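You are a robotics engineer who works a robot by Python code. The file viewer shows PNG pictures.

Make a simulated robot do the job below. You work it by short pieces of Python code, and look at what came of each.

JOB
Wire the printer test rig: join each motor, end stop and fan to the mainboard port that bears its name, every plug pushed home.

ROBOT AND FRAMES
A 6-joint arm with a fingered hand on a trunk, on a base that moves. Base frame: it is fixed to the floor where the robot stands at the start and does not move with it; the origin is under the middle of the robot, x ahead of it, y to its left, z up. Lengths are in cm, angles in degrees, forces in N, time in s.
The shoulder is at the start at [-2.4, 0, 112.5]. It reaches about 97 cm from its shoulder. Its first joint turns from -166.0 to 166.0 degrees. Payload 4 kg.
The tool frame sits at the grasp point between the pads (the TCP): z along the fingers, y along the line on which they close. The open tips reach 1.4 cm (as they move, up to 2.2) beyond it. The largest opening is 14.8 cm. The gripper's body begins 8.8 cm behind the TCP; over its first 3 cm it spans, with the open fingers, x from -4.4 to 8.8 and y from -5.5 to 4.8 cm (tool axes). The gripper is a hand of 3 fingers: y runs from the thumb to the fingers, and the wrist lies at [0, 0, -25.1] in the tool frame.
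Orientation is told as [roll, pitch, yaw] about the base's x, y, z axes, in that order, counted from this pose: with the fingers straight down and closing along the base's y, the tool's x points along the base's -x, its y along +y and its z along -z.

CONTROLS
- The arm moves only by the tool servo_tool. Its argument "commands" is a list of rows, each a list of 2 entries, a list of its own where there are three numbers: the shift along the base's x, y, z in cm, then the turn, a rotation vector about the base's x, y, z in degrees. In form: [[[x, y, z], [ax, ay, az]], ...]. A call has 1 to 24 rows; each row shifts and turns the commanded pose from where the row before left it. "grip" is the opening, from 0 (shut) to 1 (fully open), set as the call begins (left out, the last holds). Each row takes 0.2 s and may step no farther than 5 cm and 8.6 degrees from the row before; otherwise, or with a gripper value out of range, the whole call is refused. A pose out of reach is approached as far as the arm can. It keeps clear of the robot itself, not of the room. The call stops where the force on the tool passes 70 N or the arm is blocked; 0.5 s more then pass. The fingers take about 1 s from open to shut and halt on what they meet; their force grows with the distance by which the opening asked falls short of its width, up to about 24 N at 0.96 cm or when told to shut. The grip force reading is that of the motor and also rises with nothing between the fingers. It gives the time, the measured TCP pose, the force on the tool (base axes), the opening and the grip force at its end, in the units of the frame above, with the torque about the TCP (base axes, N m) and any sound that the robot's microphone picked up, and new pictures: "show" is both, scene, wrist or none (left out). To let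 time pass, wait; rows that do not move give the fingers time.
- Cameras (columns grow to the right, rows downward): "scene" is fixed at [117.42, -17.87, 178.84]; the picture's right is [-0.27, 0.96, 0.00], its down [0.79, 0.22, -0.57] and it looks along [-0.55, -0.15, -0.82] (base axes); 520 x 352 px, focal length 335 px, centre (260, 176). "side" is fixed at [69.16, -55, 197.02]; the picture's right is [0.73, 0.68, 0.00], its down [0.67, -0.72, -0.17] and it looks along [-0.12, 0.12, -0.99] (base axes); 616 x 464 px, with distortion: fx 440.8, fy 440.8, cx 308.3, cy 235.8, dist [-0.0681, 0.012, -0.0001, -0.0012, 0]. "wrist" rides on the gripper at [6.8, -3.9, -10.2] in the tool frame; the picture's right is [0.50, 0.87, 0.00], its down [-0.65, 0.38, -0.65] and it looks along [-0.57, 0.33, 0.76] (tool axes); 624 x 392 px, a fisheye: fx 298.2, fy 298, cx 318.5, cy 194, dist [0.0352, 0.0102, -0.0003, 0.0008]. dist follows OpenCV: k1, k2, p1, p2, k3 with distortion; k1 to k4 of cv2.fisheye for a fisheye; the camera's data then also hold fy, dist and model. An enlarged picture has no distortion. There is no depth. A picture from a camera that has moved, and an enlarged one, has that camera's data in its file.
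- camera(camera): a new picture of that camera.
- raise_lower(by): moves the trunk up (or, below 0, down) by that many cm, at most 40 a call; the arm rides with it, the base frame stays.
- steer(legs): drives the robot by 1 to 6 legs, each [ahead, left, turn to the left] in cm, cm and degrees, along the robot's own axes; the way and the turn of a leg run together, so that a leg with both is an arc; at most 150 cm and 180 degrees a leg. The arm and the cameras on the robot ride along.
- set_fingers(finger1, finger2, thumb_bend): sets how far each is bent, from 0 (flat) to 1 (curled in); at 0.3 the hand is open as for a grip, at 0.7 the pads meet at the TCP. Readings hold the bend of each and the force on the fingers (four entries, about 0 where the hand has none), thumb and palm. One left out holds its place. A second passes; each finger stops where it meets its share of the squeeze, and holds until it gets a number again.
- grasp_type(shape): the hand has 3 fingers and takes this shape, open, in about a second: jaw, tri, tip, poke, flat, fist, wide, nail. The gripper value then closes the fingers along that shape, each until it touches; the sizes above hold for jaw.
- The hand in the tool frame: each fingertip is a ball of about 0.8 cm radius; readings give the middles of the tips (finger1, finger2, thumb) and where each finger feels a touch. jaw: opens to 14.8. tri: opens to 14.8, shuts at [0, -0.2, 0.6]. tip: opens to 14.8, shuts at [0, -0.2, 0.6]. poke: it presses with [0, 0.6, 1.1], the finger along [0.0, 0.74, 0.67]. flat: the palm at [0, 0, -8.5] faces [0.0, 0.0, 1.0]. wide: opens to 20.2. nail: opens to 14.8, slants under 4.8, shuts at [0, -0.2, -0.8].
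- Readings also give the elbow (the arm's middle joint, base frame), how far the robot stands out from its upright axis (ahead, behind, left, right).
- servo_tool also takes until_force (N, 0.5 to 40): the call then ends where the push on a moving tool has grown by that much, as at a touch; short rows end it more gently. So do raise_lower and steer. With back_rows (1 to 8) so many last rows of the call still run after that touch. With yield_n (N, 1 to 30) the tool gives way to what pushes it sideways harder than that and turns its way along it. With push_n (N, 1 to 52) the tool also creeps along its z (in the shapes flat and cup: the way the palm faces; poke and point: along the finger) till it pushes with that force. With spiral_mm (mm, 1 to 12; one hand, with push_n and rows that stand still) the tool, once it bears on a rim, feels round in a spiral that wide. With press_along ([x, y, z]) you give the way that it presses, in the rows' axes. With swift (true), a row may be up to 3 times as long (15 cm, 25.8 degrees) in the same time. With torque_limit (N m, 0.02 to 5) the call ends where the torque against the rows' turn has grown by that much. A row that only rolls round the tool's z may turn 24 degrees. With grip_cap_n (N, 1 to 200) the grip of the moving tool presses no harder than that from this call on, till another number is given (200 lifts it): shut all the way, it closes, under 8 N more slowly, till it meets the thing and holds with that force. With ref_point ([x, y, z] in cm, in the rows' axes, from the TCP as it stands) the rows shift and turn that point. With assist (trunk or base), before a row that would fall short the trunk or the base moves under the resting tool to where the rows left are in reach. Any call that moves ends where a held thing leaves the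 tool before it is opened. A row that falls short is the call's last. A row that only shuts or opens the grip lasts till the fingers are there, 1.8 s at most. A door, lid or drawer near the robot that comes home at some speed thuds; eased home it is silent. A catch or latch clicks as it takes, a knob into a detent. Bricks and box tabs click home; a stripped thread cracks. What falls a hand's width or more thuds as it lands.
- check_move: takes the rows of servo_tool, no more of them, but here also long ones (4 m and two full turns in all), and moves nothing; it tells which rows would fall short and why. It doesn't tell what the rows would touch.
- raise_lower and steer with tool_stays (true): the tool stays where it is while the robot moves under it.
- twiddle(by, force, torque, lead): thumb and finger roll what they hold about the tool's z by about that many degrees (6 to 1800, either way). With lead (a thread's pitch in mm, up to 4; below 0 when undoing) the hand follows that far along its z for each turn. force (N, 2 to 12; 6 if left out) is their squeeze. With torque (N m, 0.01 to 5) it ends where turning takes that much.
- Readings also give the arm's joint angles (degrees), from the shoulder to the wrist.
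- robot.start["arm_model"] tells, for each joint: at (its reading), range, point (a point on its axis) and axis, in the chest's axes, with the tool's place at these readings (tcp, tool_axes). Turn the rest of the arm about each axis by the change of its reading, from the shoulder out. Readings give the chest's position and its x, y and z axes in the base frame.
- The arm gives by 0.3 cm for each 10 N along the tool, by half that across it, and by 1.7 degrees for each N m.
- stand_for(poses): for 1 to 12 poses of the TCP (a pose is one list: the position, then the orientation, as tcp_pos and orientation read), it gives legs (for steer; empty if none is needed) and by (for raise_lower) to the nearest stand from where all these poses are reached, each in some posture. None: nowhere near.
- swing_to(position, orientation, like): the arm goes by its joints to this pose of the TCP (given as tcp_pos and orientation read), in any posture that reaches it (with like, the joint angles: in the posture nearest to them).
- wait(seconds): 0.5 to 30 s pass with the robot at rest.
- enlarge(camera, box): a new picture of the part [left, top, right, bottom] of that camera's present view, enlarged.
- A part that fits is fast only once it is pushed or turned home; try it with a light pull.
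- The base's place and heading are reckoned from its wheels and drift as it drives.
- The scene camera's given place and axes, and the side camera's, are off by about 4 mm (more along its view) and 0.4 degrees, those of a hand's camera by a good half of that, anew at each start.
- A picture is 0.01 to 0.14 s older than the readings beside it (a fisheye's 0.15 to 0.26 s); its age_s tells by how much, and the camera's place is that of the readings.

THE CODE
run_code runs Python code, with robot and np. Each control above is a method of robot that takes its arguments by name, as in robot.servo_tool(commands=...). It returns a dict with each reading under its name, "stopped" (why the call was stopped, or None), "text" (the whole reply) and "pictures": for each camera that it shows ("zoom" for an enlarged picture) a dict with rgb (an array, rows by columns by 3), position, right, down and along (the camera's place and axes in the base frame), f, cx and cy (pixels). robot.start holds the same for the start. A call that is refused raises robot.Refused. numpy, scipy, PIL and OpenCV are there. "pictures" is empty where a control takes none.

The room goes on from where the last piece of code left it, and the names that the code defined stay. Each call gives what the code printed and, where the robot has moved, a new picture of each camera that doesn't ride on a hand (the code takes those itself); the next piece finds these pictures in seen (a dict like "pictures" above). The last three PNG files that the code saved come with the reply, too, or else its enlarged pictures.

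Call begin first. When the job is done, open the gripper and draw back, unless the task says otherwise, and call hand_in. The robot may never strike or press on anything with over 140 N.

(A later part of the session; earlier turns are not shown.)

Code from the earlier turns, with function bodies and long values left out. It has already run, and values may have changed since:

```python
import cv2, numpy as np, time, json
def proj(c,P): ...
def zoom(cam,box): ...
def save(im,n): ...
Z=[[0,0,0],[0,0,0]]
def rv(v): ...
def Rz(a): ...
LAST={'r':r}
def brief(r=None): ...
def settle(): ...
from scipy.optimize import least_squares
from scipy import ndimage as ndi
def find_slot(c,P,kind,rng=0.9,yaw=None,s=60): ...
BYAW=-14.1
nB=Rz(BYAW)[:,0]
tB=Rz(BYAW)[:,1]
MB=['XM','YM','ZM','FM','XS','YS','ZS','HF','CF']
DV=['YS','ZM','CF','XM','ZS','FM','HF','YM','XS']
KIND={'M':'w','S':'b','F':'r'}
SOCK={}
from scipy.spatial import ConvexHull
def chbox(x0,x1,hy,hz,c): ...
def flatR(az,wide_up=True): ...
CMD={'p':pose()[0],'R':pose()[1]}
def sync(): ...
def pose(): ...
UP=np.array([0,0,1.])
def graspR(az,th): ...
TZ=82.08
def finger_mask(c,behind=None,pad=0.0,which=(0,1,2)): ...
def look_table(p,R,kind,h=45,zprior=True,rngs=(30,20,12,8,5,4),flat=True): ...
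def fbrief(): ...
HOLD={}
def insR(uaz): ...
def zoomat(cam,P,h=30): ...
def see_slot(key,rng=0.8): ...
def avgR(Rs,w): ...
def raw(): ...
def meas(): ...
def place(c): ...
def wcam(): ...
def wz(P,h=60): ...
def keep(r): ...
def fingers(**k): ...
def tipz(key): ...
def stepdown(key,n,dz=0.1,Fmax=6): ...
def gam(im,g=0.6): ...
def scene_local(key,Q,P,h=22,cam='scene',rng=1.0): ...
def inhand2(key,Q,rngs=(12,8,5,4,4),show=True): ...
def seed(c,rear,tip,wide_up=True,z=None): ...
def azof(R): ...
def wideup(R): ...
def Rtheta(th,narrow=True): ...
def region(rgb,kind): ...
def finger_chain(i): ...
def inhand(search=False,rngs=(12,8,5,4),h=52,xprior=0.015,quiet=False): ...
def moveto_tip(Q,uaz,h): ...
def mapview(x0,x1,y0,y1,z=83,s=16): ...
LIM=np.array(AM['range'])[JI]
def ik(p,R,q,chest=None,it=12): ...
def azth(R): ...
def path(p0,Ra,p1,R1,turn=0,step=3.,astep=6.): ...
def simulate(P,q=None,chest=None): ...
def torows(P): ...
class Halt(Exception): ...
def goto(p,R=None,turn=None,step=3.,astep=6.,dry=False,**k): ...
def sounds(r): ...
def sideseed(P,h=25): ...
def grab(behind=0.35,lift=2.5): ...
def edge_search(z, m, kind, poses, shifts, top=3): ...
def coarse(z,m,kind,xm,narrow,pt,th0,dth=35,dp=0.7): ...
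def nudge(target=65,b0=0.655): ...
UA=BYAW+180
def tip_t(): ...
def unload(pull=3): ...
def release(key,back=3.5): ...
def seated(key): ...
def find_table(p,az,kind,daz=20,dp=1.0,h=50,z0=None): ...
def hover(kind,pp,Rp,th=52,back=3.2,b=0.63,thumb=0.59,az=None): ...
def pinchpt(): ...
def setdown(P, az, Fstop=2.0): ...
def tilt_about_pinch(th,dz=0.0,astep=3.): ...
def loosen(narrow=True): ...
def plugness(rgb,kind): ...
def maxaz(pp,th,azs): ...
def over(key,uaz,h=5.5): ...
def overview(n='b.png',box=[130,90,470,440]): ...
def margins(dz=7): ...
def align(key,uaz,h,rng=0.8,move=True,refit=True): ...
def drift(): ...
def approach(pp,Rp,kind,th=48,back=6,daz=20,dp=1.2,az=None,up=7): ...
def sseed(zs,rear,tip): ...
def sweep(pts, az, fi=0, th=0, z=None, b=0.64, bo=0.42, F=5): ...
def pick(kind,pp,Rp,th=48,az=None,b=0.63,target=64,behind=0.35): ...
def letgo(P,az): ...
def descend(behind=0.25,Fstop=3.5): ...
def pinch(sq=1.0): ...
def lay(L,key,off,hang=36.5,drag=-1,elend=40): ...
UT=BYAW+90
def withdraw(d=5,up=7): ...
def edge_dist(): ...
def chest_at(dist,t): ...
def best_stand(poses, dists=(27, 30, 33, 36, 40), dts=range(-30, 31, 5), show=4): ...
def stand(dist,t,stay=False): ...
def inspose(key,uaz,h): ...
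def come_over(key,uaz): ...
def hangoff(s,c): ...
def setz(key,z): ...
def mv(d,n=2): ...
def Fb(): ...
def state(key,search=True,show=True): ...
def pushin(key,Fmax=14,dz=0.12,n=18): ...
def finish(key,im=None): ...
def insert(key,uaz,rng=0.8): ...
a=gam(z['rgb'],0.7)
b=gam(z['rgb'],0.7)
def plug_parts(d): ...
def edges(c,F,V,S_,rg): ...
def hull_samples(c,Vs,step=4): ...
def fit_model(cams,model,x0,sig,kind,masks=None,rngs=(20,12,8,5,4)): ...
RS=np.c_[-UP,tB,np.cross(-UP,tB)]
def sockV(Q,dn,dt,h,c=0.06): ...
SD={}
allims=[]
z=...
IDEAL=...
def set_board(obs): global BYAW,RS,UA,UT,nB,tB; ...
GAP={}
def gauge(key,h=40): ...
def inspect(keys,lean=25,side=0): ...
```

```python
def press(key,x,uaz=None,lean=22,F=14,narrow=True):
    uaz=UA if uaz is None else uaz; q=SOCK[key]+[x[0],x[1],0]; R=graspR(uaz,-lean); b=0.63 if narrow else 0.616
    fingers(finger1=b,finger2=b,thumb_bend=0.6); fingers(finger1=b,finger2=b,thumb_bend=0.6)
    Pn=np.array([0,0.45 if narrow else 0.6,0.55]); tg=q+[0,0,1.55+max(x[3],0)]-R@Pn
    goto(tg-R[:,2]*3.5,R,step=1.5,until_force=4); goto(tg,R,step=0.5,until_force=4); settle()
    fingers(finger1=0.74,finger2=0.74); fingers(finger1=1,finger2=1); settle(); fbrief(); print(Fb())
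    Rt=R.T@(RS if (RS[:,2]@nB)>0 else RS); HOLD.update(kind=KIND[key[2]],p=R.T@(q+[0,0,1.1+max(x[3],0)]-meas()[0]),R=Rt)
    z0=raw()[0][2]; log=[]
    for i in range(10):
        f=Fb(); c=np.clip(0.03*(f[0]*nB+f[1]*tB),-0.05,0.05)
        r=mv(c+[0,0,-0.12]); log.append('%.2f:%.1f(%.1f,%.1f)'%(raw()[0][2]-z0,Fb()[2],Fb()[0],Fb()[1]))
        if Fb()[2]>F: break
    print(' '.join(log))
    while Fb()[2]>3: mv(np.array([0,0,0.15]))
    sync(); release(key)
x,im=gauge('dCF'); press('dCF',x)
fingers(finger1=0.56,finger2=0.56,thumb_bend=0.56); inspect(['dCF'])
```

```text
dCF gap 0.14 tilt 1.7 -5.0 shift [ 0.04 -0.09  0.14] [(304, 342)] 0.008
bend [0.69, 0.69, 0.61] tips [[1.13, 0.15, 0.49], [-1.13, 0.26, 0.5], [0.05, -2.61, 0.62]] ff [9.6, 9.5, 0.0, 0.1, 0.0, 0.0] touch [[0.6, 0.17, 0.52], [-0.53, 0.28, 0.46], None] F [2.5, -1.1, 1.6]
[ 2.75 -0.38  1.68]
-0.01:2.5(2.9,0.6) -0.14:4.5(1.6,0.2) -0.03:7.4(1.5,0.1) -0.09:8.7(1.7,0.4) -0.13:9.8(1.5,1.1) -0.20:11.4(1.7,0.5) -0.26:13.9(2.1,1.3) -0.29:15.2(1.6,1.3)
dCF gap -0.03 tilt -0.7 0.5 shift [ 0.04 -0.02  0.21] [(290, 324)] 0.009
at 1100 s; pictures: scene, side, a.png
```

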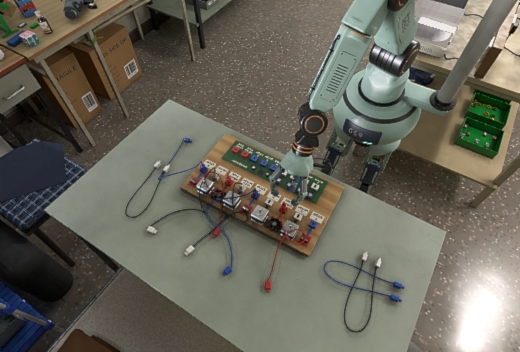

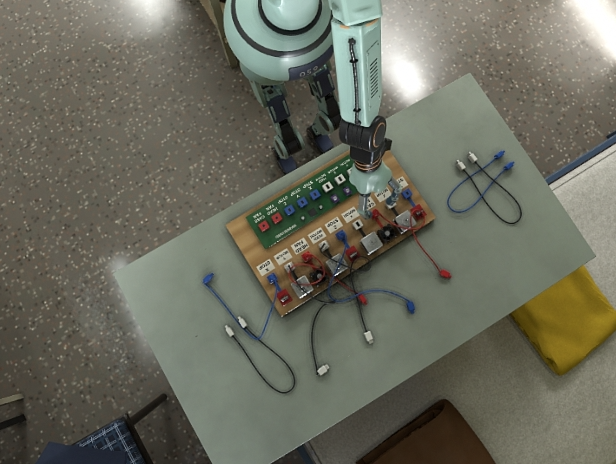

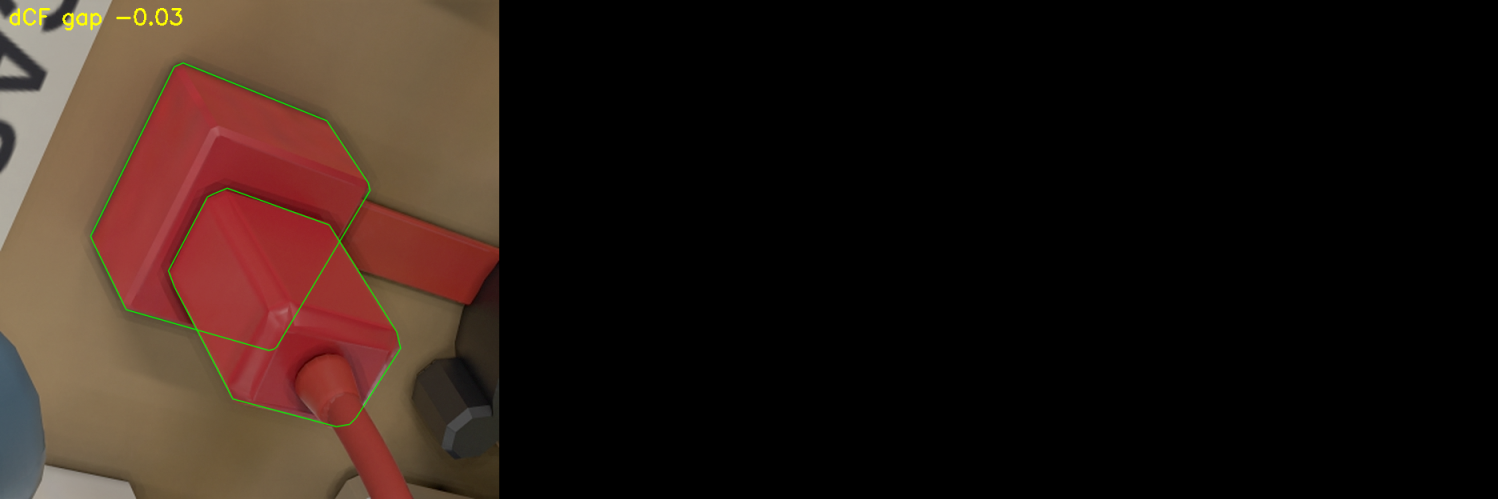

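```python
def pushin(key,Fmax=14,dz=0.12,n=20):
    snap=False; log=[]; corr=np.zeros(3); after=0
    for i in range(n):
        r=keep(robot.servo_tool(commands=[[[float(corr[0]),float(corr[1]),-dz],[0,0,0]],Z,Z])); CMD['p']=CMD['p']+corr+[0,0,-dz]; corr=np.zeros(3)
        F=Fb(); th=r['finger forces'][4]; s='%.2f:%.1f(%.1f,%.1f)'%(tipz(key),F[2],F[0],F[1])+('T%.0f'%th if th>1 else ''); after+=snap
        if sounds(r): s+=str(sounds(r)); snap=snap or 'snap' in r['text']
        if not snap and F[2]>5:
            p0,R0_=HOLD['p'].copy(),HOLD['R'].copy(); im,tilt,e=state(key,search=False,show=False); HOLD['tilt']=tilt
            s+='[%.0f,%.0f d%.2f]'%(*tilt,e[2])
            if HOLD['q']['n'][0][0]>35:
                t=np.sign(tilt)*np.clip(abs(tilt)-2.5,0,5)*0.025; corr=-(t[0]*nB+t[1]*tB)
            else: HOLD['p'],HOLD['R']=p0,R0_
            if abs(tilt).max()>16: log.append(s+' tipped'); break
        log.append(s)
        if r['stopped']: log.append(r['stopped']); break
        if F[2]-min(th,5)>(13 if snap else Fmax) or after>=6: break
    print(' '.join(log)); return snap
def unload(pull=2.0):
    log=[]
    for i in range(12):
        dz=0.2 if Fb()[2]>6 else 0.08
        r=mv(np.array([0,0,dz])); log.append('%.1f'%r['mean force'][2])
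        if r['mean force'][2]<-pull: break
    print('pull',' '.join(log)); ok=r['mean force'][2]<-pull
    mv(np.array([0,0,-0.12])); sync(); return ok
def seated(key): return gauge(key)[1]
def drift(): return np.r_[((SOCK['dZS']+SOCK['dCF'])/2-np.array([63.15,-30.1,0]))[:2],0]
print(drift())
goto(pose()[0]+[0,0,6]); goto([58,-10,105],graspR(UA,5)); stand(27,17)
zs=zoom('side',[390,95,540,235]); save(zs['rgb'],'b.png')
pp,Rp=sseed(zs,(338,223),(315,193)); Rp=flatR(azof(Rp),False); pp[2]=TZ+0.6
pp,Rp,im=approach(pp,Rp,'w',th=25,dp=1.5); save(np.hstack([im,cv2.resize(wcam()['rgb'],(993,624))]),'a.png')
```

```text
[ 0.18 -0.95  0.  ]
base [24.49, 10.64, -16.2] None
stand [27. 17.]
p [73.96  5.   82.88] az 166.9 el 0.0 roll 0.0
t 1108.9 p [76.44, 4.33, 88.17] o [-24.9, -0.2, -103.1] F [0.1, 0.6, -0.2] T [0.0, 0.03, -0.04] w 3.78 ff 0.0 q [-7.8, 53.7, 0.0, 63.0, 0.9, 80.6, 4.6]   []
found p [74.75  4.48 82.82] az 166.6 el 0.4 roll 9.3 {'n': [(166, 166)], 'rms': 0.007}
at 1109 s; pictures: scene, side, b.png, a.png
```

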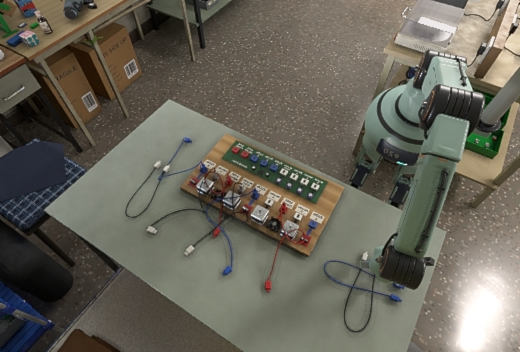

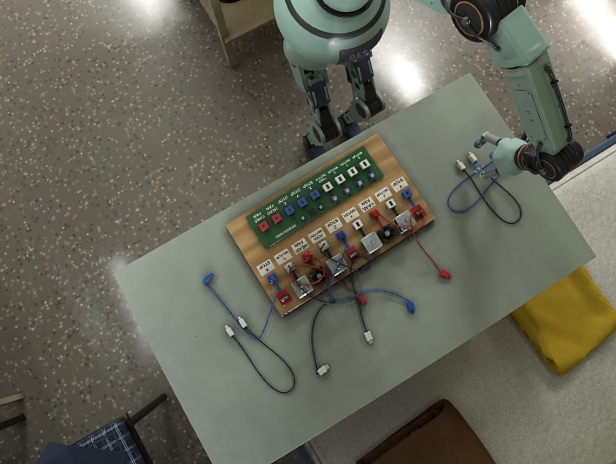

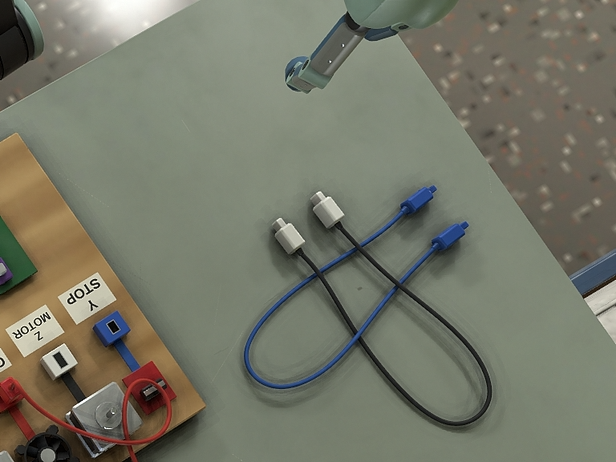

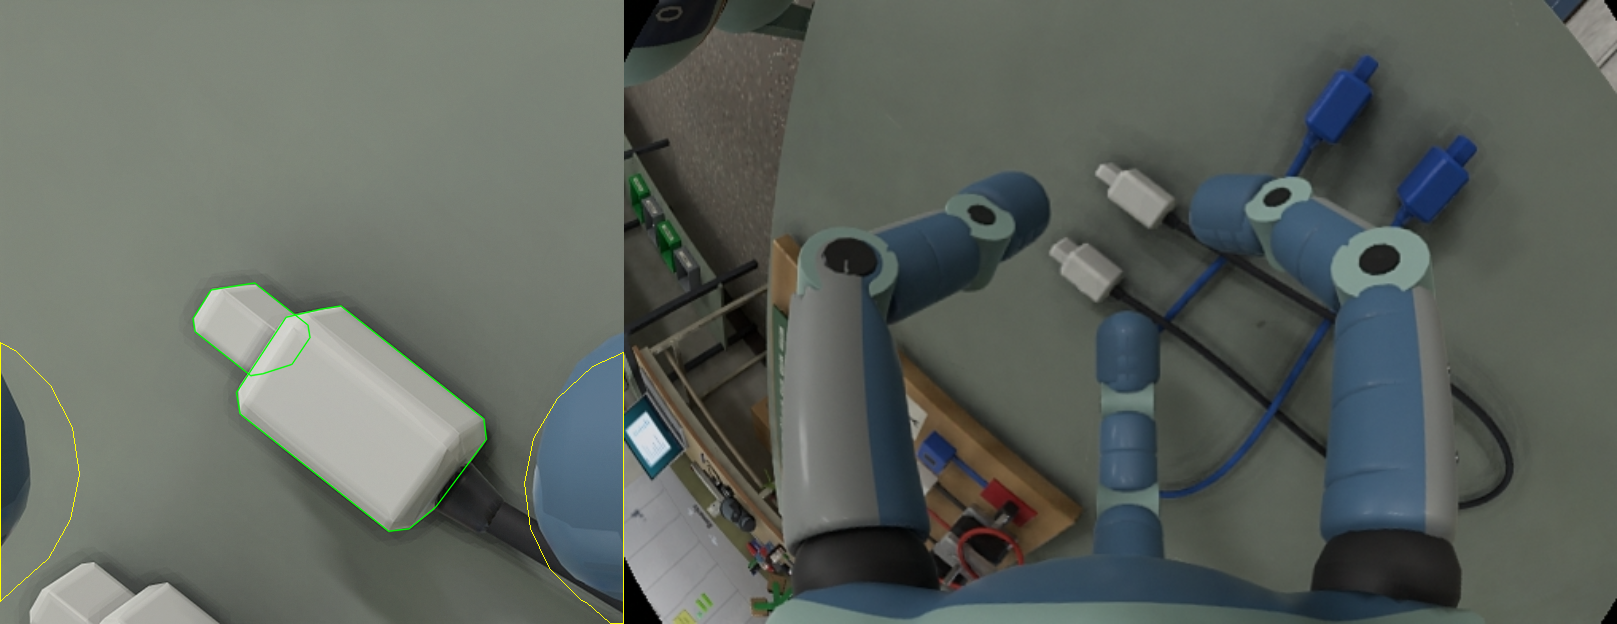

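```python
def maxth(pp,az,ths):
    for th in ths:
        R=graspR(az,th)
        try: goto(pp-R@[0,0.8,0.6]-R[:,2]*3.2,R,dry=True); goto(pp-R@[0,0.8,0.6]+[0,0,3],R,dry=True); return th
        except Halt: pass
th=maxth(pp,azof(Rp),range(50,20,-2)); print(th)
if th>=40:
    pick('w',pp,Rp,th=th,target=64)
    goto(pose()[0]+[1,0,8],graspR(UA,10),step=1.5,until_force=5); goto([84,0,108],graspR(UA,-30),step=1.2,until_force=5); save(zoom('scene',[300,130,470,345])['rgb'],'b.png')
    goto([85,-1,120],graspR(UA,-40),step=1.0,until_force=5); save(zoom('scene',[300,130,470,345])['rgb'],'c.png')
```

```text
40
plug p [74.75  4.48 82.84] az 167.1 el -0.8 roll 9.2 {'n': [(118, 163)], 'rms': 0.005}
down: tips z [82.88 83.01] F [-0.09, 0.34, 0.65] touch [[1.42, 1.39, 1.46], None, None] 
before squeeze [82.8  82.89] [-0.23, -0.4, 0.45]
inhand p [-0.2  -0.28  0.68] xm -0.20 theta 36.1 ax -7.5 roll 4.5 pinch along -0.42 up -0.01 {'n': [(87, 165)], 'rms': 0.015}
  thumb 0.655 y -1.33 f 3.9 theta 46.5 [(48, 162)]
  thumb 0.665 y -1.33 f 4.2 theta 54.8 [(47, 161)]
  thumb 0.675 y -1.78 f 0.8 theta 51.4 [(59, 162)]
  thumb 0.685 y -0.82 f 5.5 theta 59.1 [(48, 163)]
  thumb 0.695 y -1.10 f 4.0 theta 58.9 [(43, 159)]
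  thumb 0.705 y -0.53 f 3.6 theta 79.9 [(43, 146)]
inhand p [-0.24  0.64  0.86] xm -0.24 theta 77.0 ax 1.3 roll 5.7 pinch along -0.23 up 0.67 {'n': [(54, 149)], 'rms': 0.017}
bend [0.71, 0.67, 0.59] tips [[0.9, -0.23, 0.28], [-1.32, 0.3, 0.68], [0.04, -2.83, 0.49]] ff [8.4, 8.4, 0.0, 0.0, 0.0, 0.1] touch [[0.32, -0.07, 0.5], [-0.84, 0.17, 0.52], None] F [0.1, 0.5, -0.1]
at 1145 s; pictures: scene, side, a.png, b.png, c.png
```

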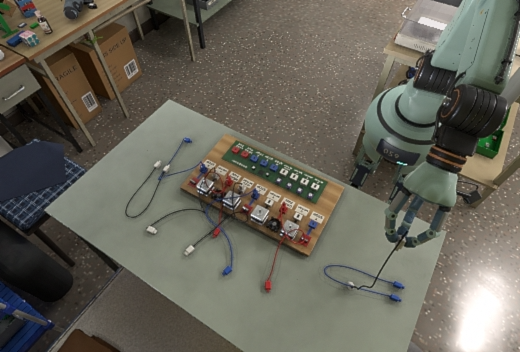

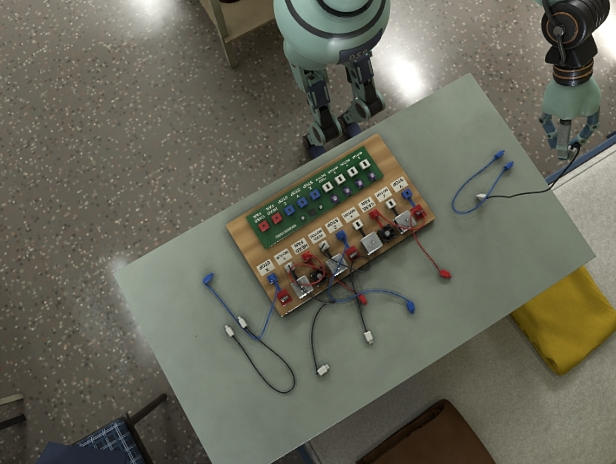

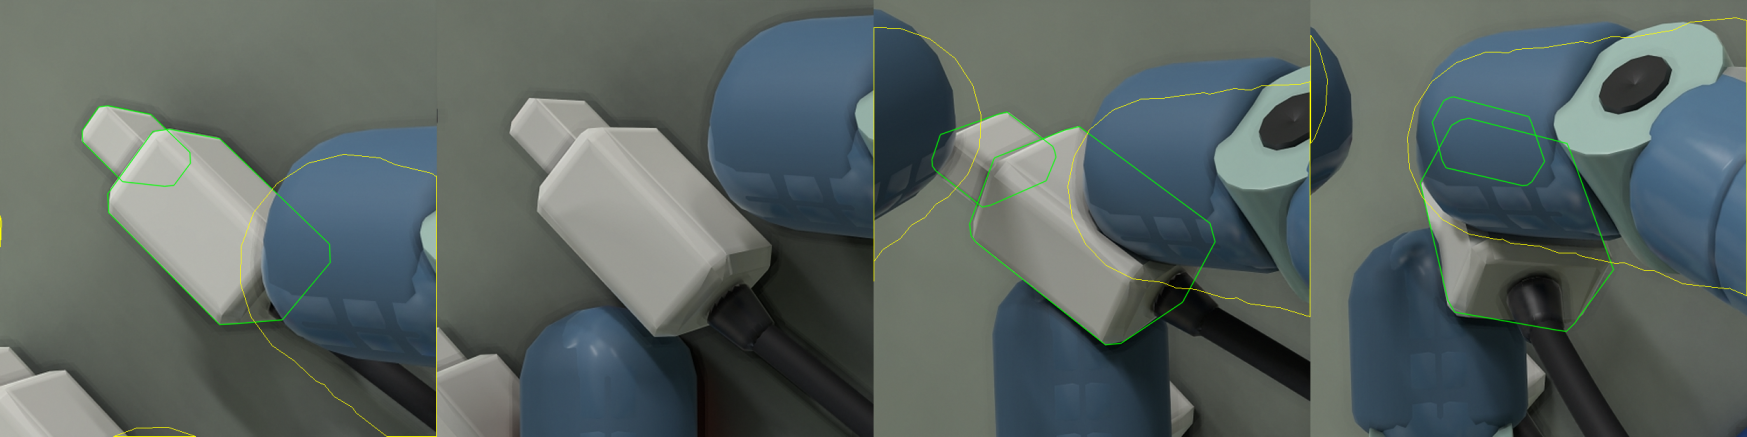

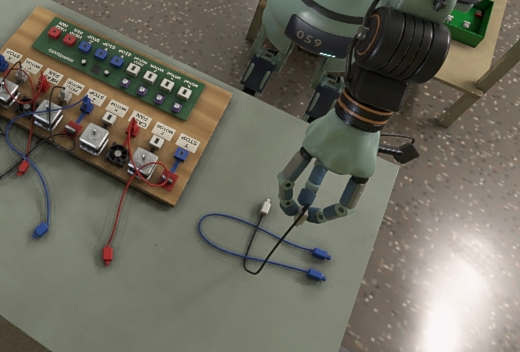

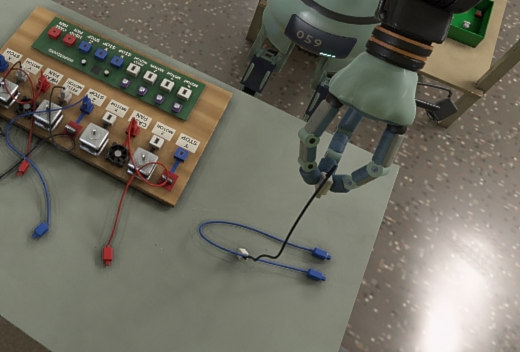

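```python
goto([88,-2,128],graspR(UA,-42),step=1.0,until_force=5); keep(robot.wait(seconds=2)); save(zoom('scene',[300,130,470,345])['rgb'],'b.png')
goto([88,-2,120],graspR(UA,-42),step=1.0); goto([76,1,115],graspR(UA,-25),step=1.2); goto([63,4,100],graspR(UA,15),step=1.2); goto([59,4,91],graspR(UA,40),step=1.2)
settle(); inhand(True)
pp=letgo([58,4],UA); pp,Rp,im=find_table(pp,UA,'w',daz=45,dp=1.2); save(np.hstack([im,cv2.resize(wcam()['rgb'],(993,624))]),'a.png')
```

```text
inhand p [-0.25  0.63  0.91] xm -0.25 theta 73.3 ax 3.9 roll 2.5 pinch along -0.25 up 0.70 {'n': [(47, 153)], 'rms': 0.018}
let go from 0.4 cm [0.2, 0.0, 0.0, 0.0, 0.0, 0.0]
found p [57.97  5.21 82.89] az -162.6 el 0.0 roll -17.3 {'n': [(0, 160)], 'rms': 0.0}
at 1172 s; pictures: scene, side, b.png, a.png
```

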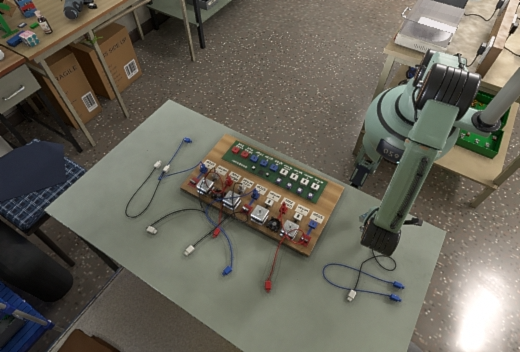

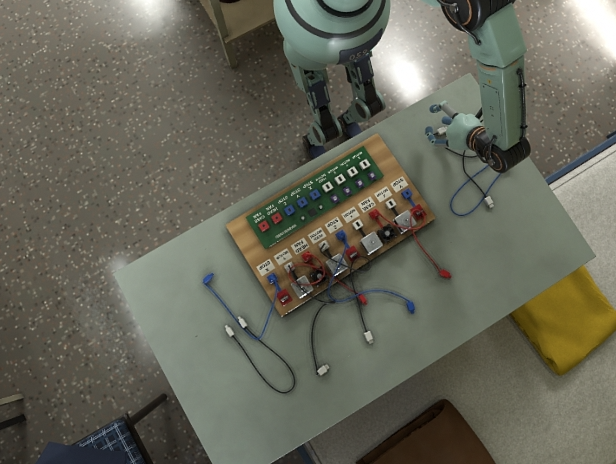

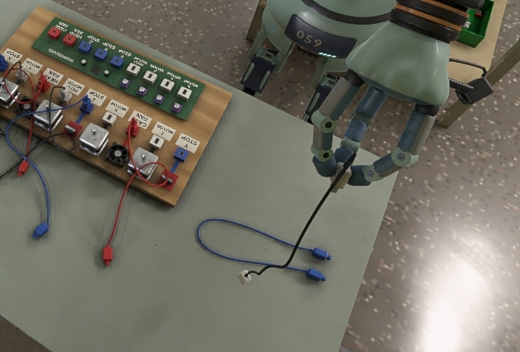

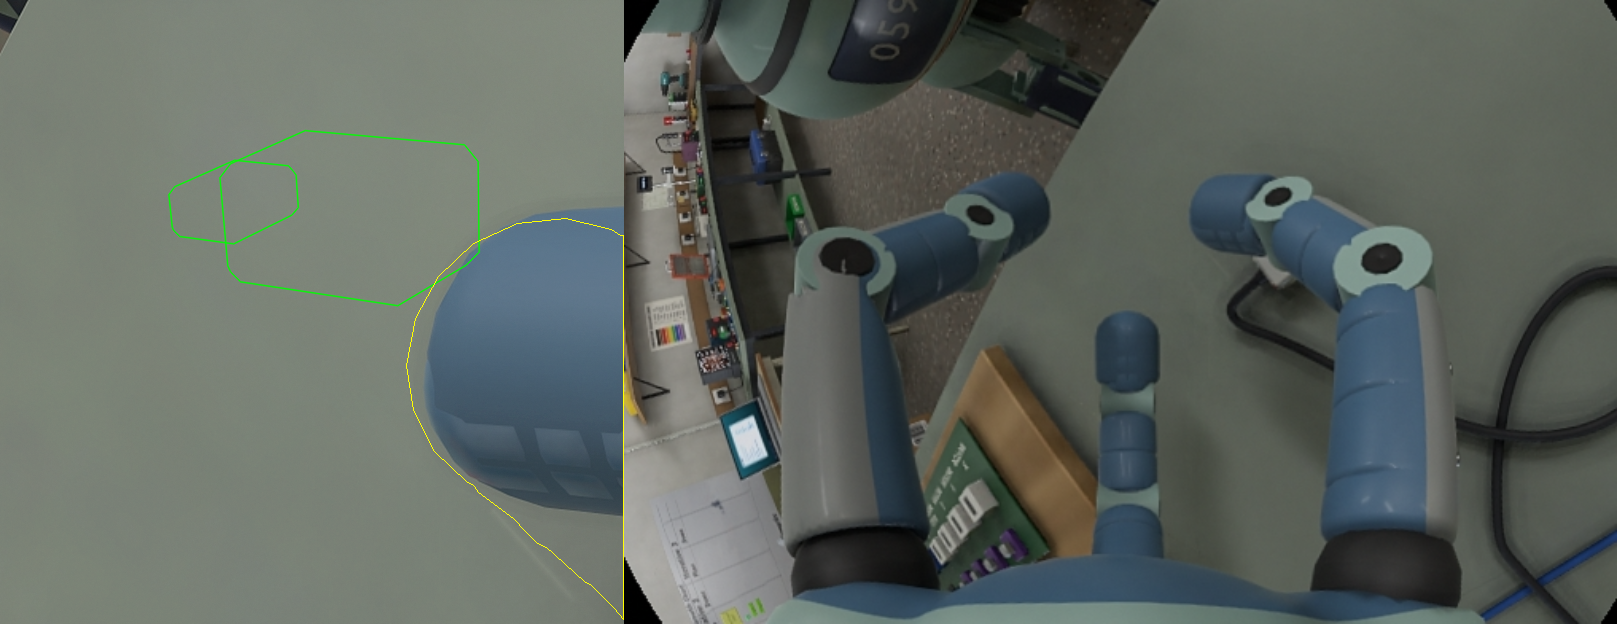

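```python
goto(pose()[0]+[0,0,6],step=1.5,until_force=4); goto([55,-8,104],graspR(UA,0))
zs=zoom('side',[400,100,540,225]); save(zs['rgb'],'b.png'); save(zoom('scene',[320,190,430,320])['rgb'],'c.png')
```

```text
at 1177 s; pictures: scene, side, b.png, c.png
```

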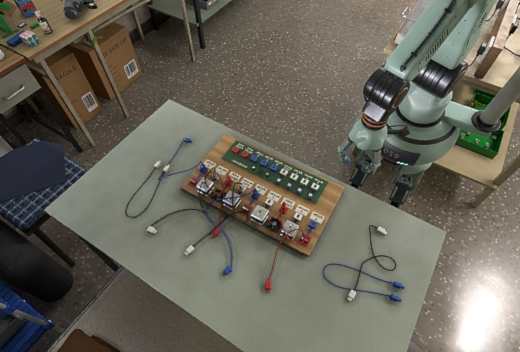

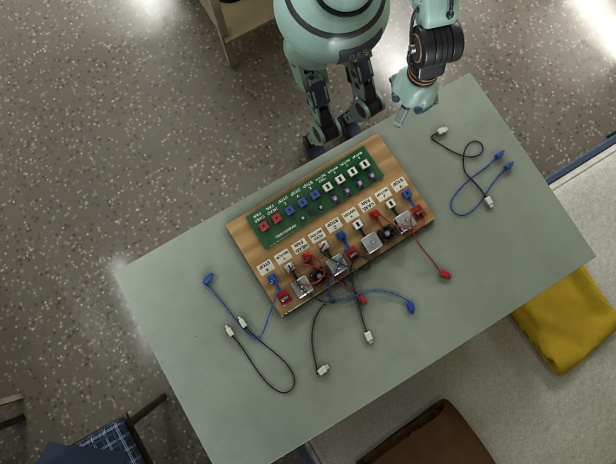

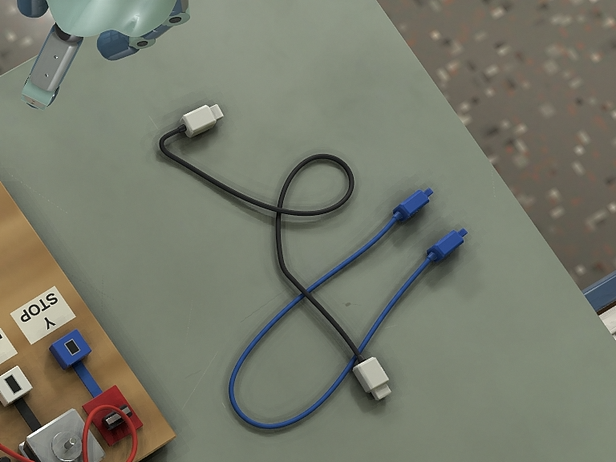

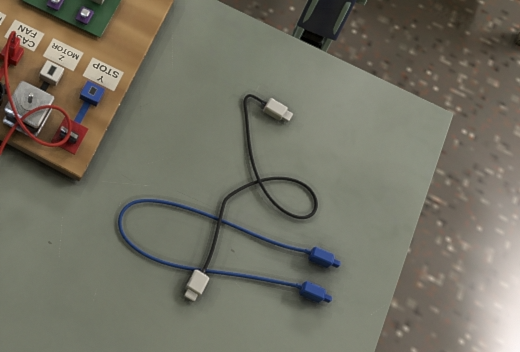

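```python
pp,Rp=sseed(zs,(186,127),(223,111)); Rp=flatR(azof(Rp),False); pp[2]=TZ+0.6
stand(33,17)
pp,Rp,im=approach(pp,Rp,'w',th=52,dp=1.5); save(np.hstack([im,cv2.resize(wcam()['rgb'],(993,624))]),'b.png')
pick('w',pp,Rp,th=56,target=0)
```

```text
p [62.69  5.07 82.88] az 67.2 el 0.0 roll 0.0
base [18.89, 12.64, -16.2] None
stand [32.9 17.4]
t 1184.9 p [60.92, 0.66, 86.27] o [-52.1, 0.2, 157.1] F [-0.9, 0.7, 0.3] T [0.0, -0.01, 0.0] w 3.71 ff 0.0 q [23.1, 45.1, 0.0, 106.8, 62.5, 62.8, 21.8]   []
found p [63.39  4.96 82.66] az 67.4 el 1.6 roll 88.4 {'n': [(142, 168)], 'rms': 0.005}
plug p [63.4   4.87 82.69] az 67.3 el 1.7 roll 88.9 {'n': [(104, 164)], 'rms': 0.004}
down: tips z [82.92 82.99] F [0.1, -0.14, 0.01] touch None 
before squeeze [83.07 82.95] [-0.28, -0.2, 1.91]
inhand p [0.   0.25 1.06] xm 0.00 theta 51.6 ax -0.9 roll 1.3 pinch along -0.43 up 0.30 {'n': [(79, 163)], 'rms': 0.011}
inhand p [0.   0.25 1.06] xm 0.00 theta 51.4 ax -0.8 roll 0.9 pinch along -0.43 up 0.30 {'n': [(80, 164)], 'rms': 0.011}
bend [0.68, 0.68, 0.59] tips [[1.28, 0.26, 0.52], [-1.29, 0.32, 0.56], [0.0, -2.82, 0.63]] ff [9.7, 9.8, 0.1, 0.0, 0.1, 0.1] touch [[0.76, 0.21, 0.52], [-0.8, 0.28, 0.59], None] F [0.4, 0.4, 0.4]
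at 1195 s; pictures: scene, side, b.png, a.png
```

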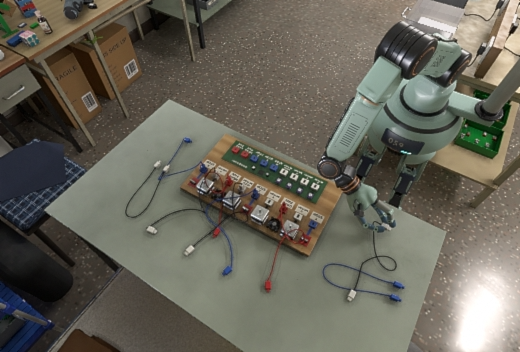

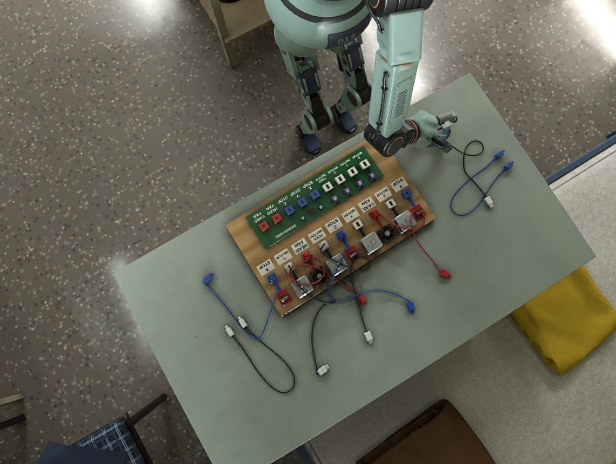

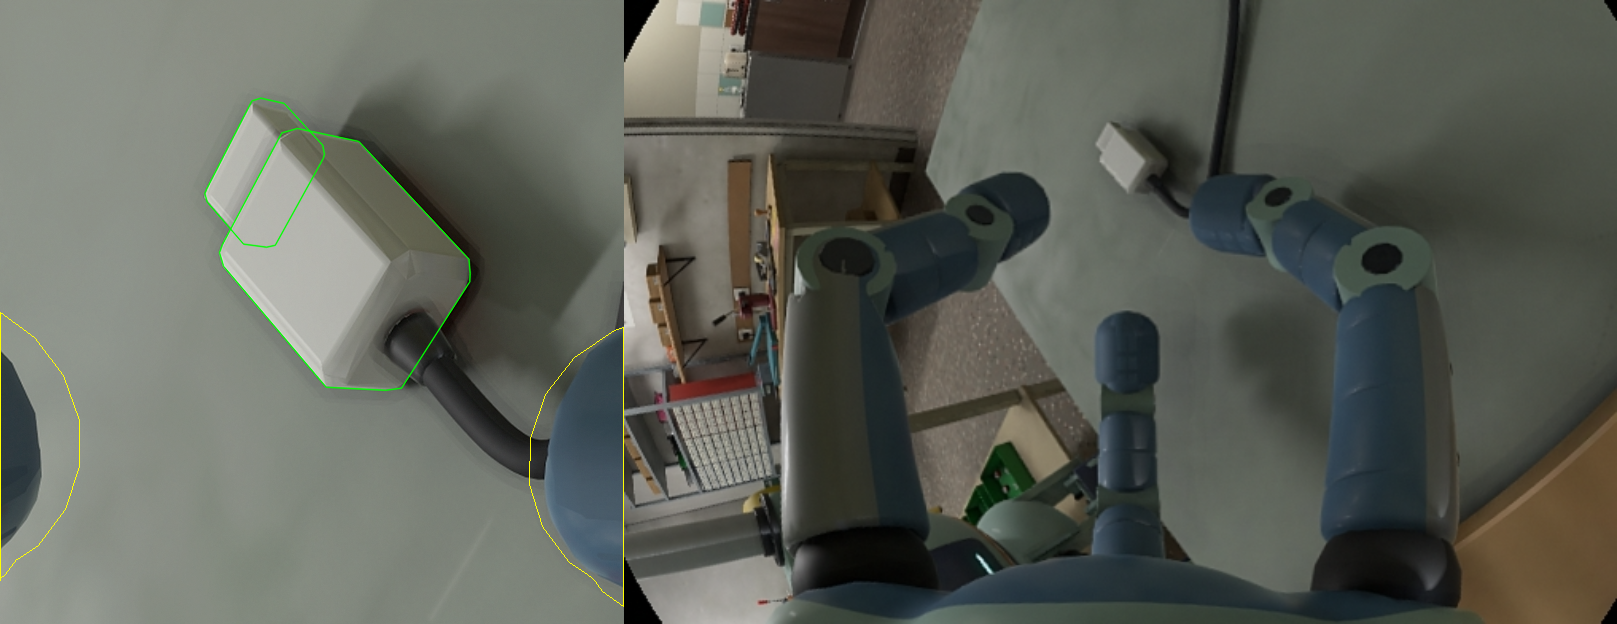

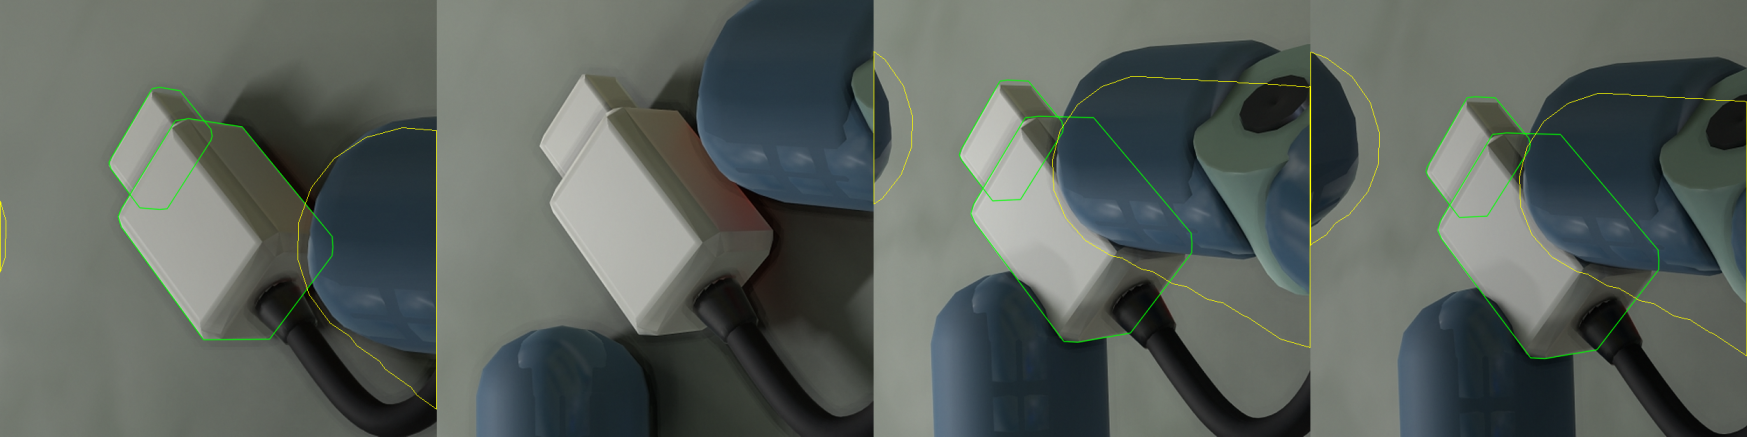

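```python
import inspect as _ins
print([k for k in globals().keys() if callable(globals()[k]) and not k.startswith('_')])
print(meas())
print(HOLD)
print(SOCK)
print(BYAW)
```

```text
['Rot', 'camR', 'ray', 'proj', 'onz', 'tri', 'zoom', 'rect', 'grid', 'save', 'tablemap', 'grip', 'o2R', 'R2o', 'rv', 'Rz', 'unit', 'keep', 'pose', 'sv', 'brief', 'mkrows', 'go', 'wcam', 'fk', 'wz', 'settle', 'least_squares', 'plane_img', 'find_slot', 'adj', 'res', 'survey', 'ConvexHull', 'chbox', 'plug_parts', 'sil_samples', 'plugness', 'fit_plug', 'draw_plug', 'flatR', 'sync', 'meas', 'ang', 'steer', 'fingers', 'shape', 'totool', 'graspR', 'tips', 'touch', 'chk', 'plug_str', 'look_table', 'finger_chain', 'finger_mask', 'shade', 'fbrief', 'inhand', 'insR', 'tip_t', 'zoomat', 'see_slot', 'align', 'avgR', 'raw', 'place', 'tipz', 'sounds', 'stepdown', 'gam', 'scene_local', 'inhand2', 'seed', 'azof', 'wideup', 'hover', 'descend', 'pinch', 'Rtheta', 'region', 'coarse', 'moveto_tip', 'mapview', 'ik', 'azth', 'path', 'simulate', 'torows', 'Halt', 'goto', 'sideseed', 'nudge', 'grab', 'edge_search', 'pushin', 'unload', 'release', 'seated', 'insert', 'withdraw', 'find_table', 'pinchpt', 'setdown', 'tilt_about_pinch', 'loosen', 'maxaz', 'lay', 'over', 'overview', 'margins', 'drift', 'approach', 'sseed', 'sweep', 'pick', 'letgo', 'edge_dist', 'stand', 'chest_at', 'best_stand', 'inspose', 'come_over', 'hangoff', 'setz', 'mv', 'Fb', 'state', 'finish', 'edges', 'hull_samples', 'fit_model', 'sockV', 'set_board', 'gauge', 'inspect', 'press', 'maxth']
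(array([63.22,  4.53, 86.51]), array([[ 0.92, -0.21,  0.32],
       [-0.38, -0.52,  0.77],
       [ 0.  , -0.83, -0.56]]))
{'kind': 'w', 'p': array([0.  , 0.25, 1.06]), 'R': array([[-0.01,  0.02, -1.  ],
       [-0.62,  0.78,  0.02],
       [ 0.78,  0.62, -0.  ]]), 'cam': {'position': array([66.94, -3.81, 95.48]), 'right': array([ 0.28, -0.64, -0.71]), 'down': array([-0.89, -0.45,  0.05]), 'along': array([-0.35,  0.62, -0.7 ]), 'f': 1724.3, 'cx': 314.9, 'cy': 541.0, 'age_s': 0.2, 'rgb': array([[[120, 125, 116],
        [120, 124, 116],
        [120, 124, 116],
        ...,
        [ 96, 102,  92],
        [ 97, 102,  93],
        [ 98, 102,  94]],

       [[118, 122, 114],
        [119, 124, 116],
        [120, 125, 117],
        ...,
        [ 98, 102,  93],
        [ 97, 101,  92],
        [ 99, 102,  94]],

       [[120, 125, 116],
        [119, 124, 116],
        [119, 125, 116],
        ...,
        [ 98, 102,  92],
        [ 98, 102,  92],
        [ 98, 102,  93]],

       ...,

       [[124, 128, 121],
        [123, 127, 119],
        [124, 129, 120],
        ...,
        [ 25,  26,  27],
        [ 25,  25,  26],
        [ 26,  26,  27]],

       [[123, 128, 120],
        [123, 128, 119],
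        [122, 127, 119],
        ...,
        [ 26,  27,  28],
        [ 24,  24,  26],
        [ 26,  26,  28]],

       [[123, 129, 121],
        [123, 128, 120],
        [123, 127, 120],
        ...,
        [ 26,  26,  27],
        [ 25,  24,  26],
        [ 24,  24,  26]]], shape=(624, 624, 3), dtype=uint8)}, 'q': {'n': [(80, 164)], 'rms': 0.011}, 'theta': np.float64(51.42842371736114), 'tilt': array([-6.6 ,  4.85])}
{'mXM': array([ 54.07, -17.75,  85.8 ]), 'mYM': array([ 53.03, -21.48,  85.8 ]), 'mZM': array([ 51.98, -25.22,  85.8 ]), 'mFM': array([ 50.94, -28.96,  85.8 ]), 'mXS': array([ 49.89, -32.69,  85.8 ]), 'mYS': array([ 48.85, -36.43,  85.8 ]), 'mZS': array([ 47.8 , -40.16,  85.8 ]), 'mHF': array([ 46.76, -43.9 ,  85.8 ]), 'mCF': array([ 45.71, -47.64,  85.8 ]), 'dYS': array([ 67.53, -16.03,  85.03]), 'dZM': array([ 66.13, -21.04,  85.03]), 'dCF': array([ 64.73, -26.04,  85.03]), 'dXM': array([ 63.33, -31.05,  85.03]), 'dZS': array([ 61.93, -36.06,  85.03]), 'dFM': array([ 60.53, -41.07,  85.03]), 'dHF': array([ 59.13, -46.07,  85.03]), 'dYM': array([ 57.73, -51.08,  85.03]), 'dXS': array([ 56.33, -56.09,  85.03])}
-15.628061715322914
at 1195 s; pictures: none, as the robot has not moved
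```

```python
overview()
```

```text
at 1195 s; pictures: b.png
```

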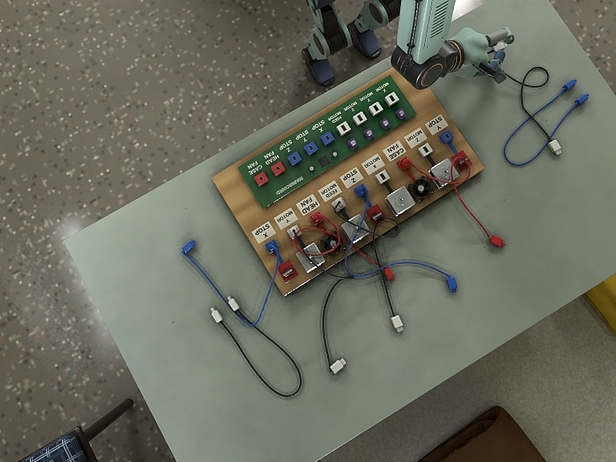

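```python
im=inhand(); w=wcam()['rgb']; 
zs=zoomat('side',np.array([70,4,83.]),50)
save(im,'a.png'); save(w,'b.png'); save(zs['rgb'],'c.png'); fbrief(); print(LAST['r']['joint angles'], LIM, edge_dist())
```

```text
inhand p [0.   0.25 1.06] xm 0.00 theta 51.5 ax -0.9 roll 1.1 pinch along -0.43 up 0.30 {'n': [(78, 163)], 'rms': 0.011}
bend [0.68, 0.68, 0.59] tips [[1.28, 0.26, 0.52], [-1.29, 0.32, 0.56], [0.0, -2.82, 0.63]] ff [9.7, 9.8, 0.1, 0.0, 0.1, 0.1] touch [[0.76, 0.21, 0.52], [-0.8, 0.28, 0.59], None] F [0.4, 0.4, 0.4]
[18.9, 46.4, 0.0, 106.5, 67.6, 64.4, 21.0] [[-164.  164.]
 [ -84.  118.]
 [   2.  147.]
 [-164.  164.]
 [-115.  115.]
 [-172.  172.]] (32.96694, 17.362009999999998)
at 1195 s; pictures: a.png, b.png, c.png
```

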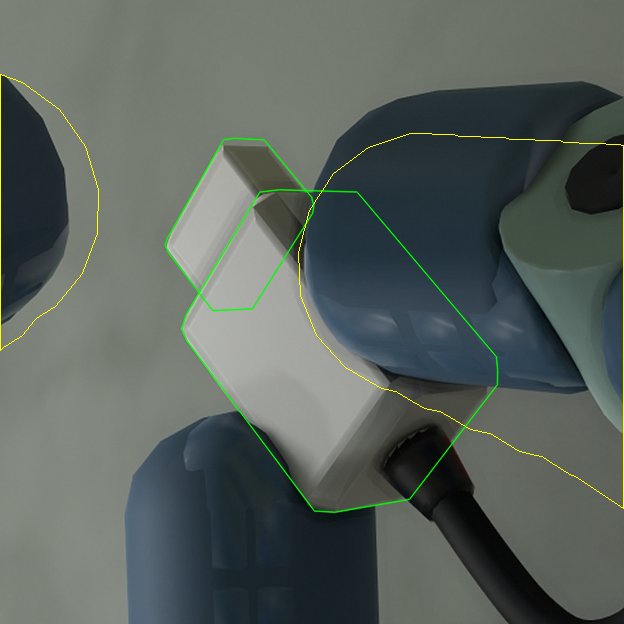

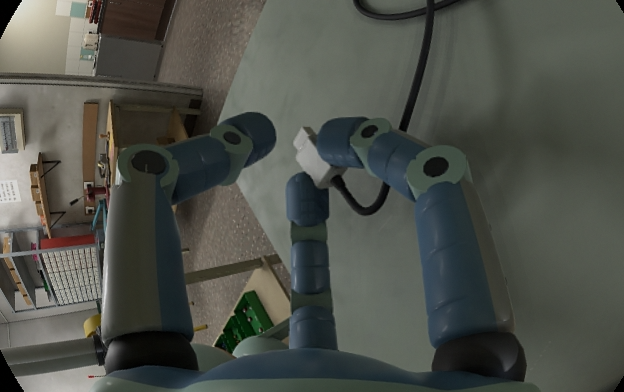

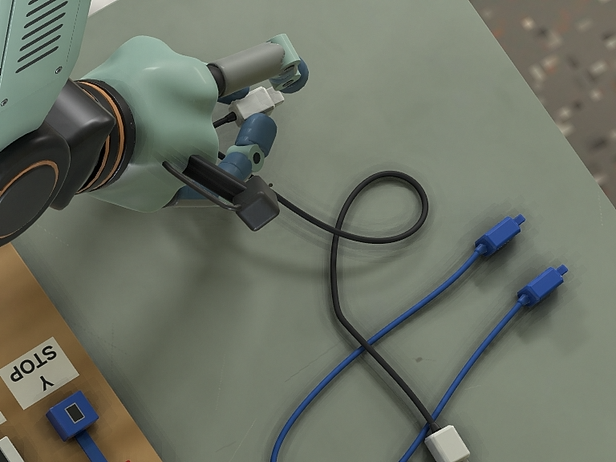

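```python
P=np.array([63.,12.,TZ+0.6])
for az in (90,100,110,120,130):
    print(az,maxth(P,az,[62,60,58,55,50,45]))
R=graspR(115,45); goto(P+[0,0,4.5]-R@HOLD['p'],R,step=1.0,astep=4); settle()
zs=zoomat('side',np.array([68,6,83.]),55); save(zs['rgb'],'c.png'); save(wcam()['rgb'],'b.png'); brief()
```

```text
90 62
100 62
110 62
120 62
130 62
t 1198.8 p [63.2, 11.49, 87.98] o [-44.9, -0.1, -155.0] F [-0.1, -0.5, 0.9] T [-0.04, 0.01, -0.03] w 1.79 ff 9.9 q [1.7, 47.7, 0.0, 86.9, 32.6, 74.7, 27.6]   []
at 1199 s; pictures: scene, side, c.png, b.png
```

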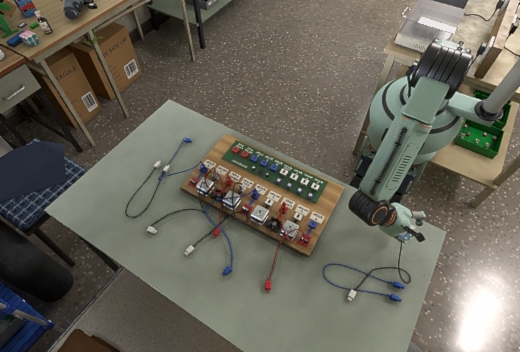

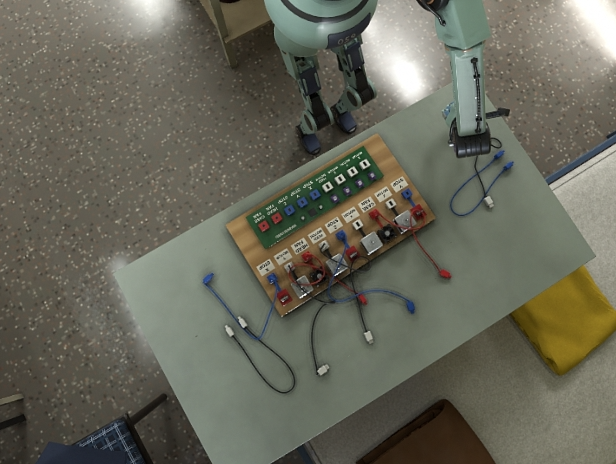

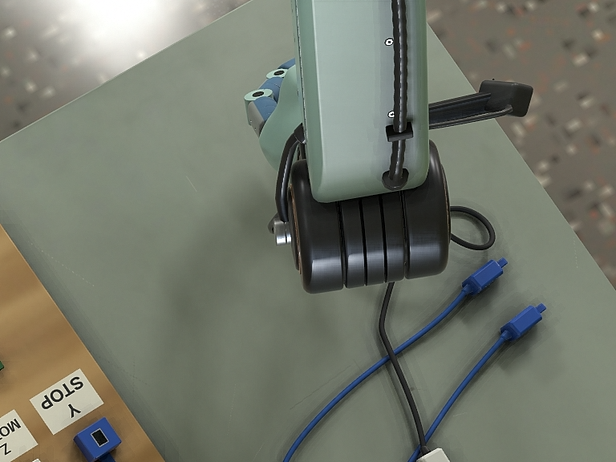

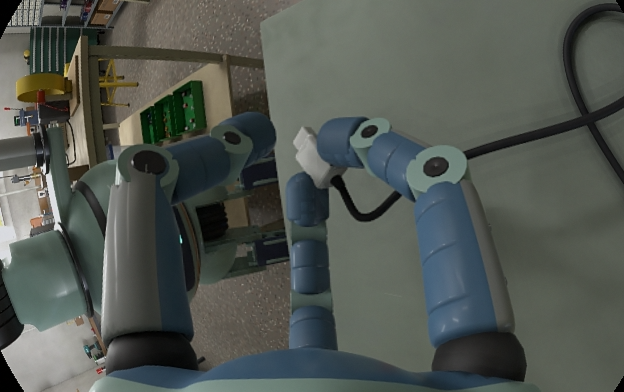

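```python
P=np.array([61.,11.,TZ+0.6])
for az in (140,150,160,170):
    print(az,maxth(P,az,[62,60,58,55,50,45]))
R=graspR(160,45); goto(P+[0,0,2.5]-R@HOLD['p'],R,step=1.0,astep=4); settle()
zs=zoomat('scene',np.array([68,8,83.]),55); save(zs['rgb'],'c.png'); save(wcam()['rgb'],'b.png'); brief()
```

```text
140 62
150 60
160 58
170 55
t 1202.1 p [61.56, 10.78, 85.99] o [-45.2, 0.1, -110.1] F [0.4, 1.4, -0.3] T [-0.02, -0.01, -0.02] w 1.78 ff 9.6 q [-8.3, 56.4, 0.0, 71.1, 7.9, 89.2, 9.3]   []
at 1202 s; pictures: scene, side, c.png, b.png
```

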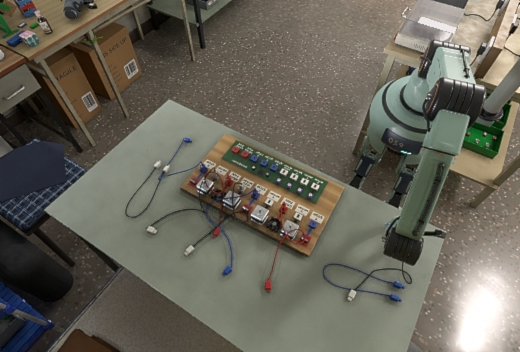

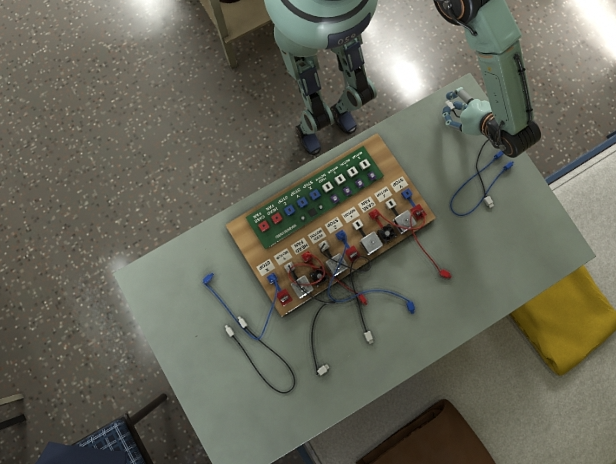

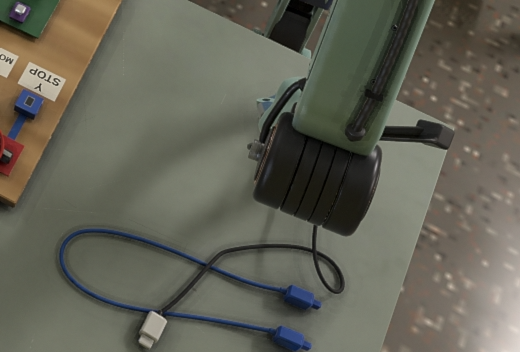

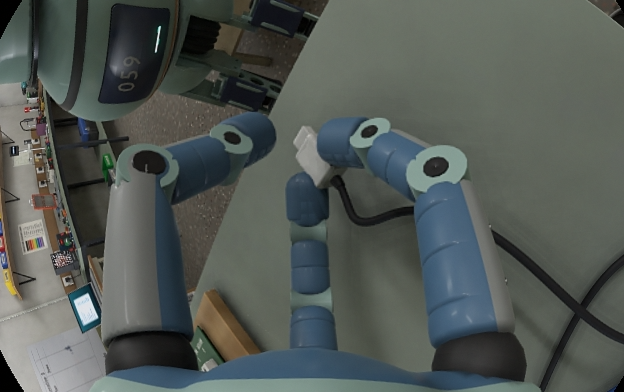

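```python
pp=letgo([60.5,10.5],148)
pp,Rp,im=find_table(pp,148,'w',daz=30,dp=1.5); save(im,'a.png'); save(wcam()['rgb'],'b.png')
```

```text
let go from 0.7 cm [0.1, 0.1, 0.1, 0.0, 0.1, 0.0]
found p [61.43 12.03 82.63] az 126.0 el 0.0 roll -89.4 {'n': [(19, 184)], 'rms': 0.014}
at 1211 s; pictures: scene, side, a.png, b.png
```

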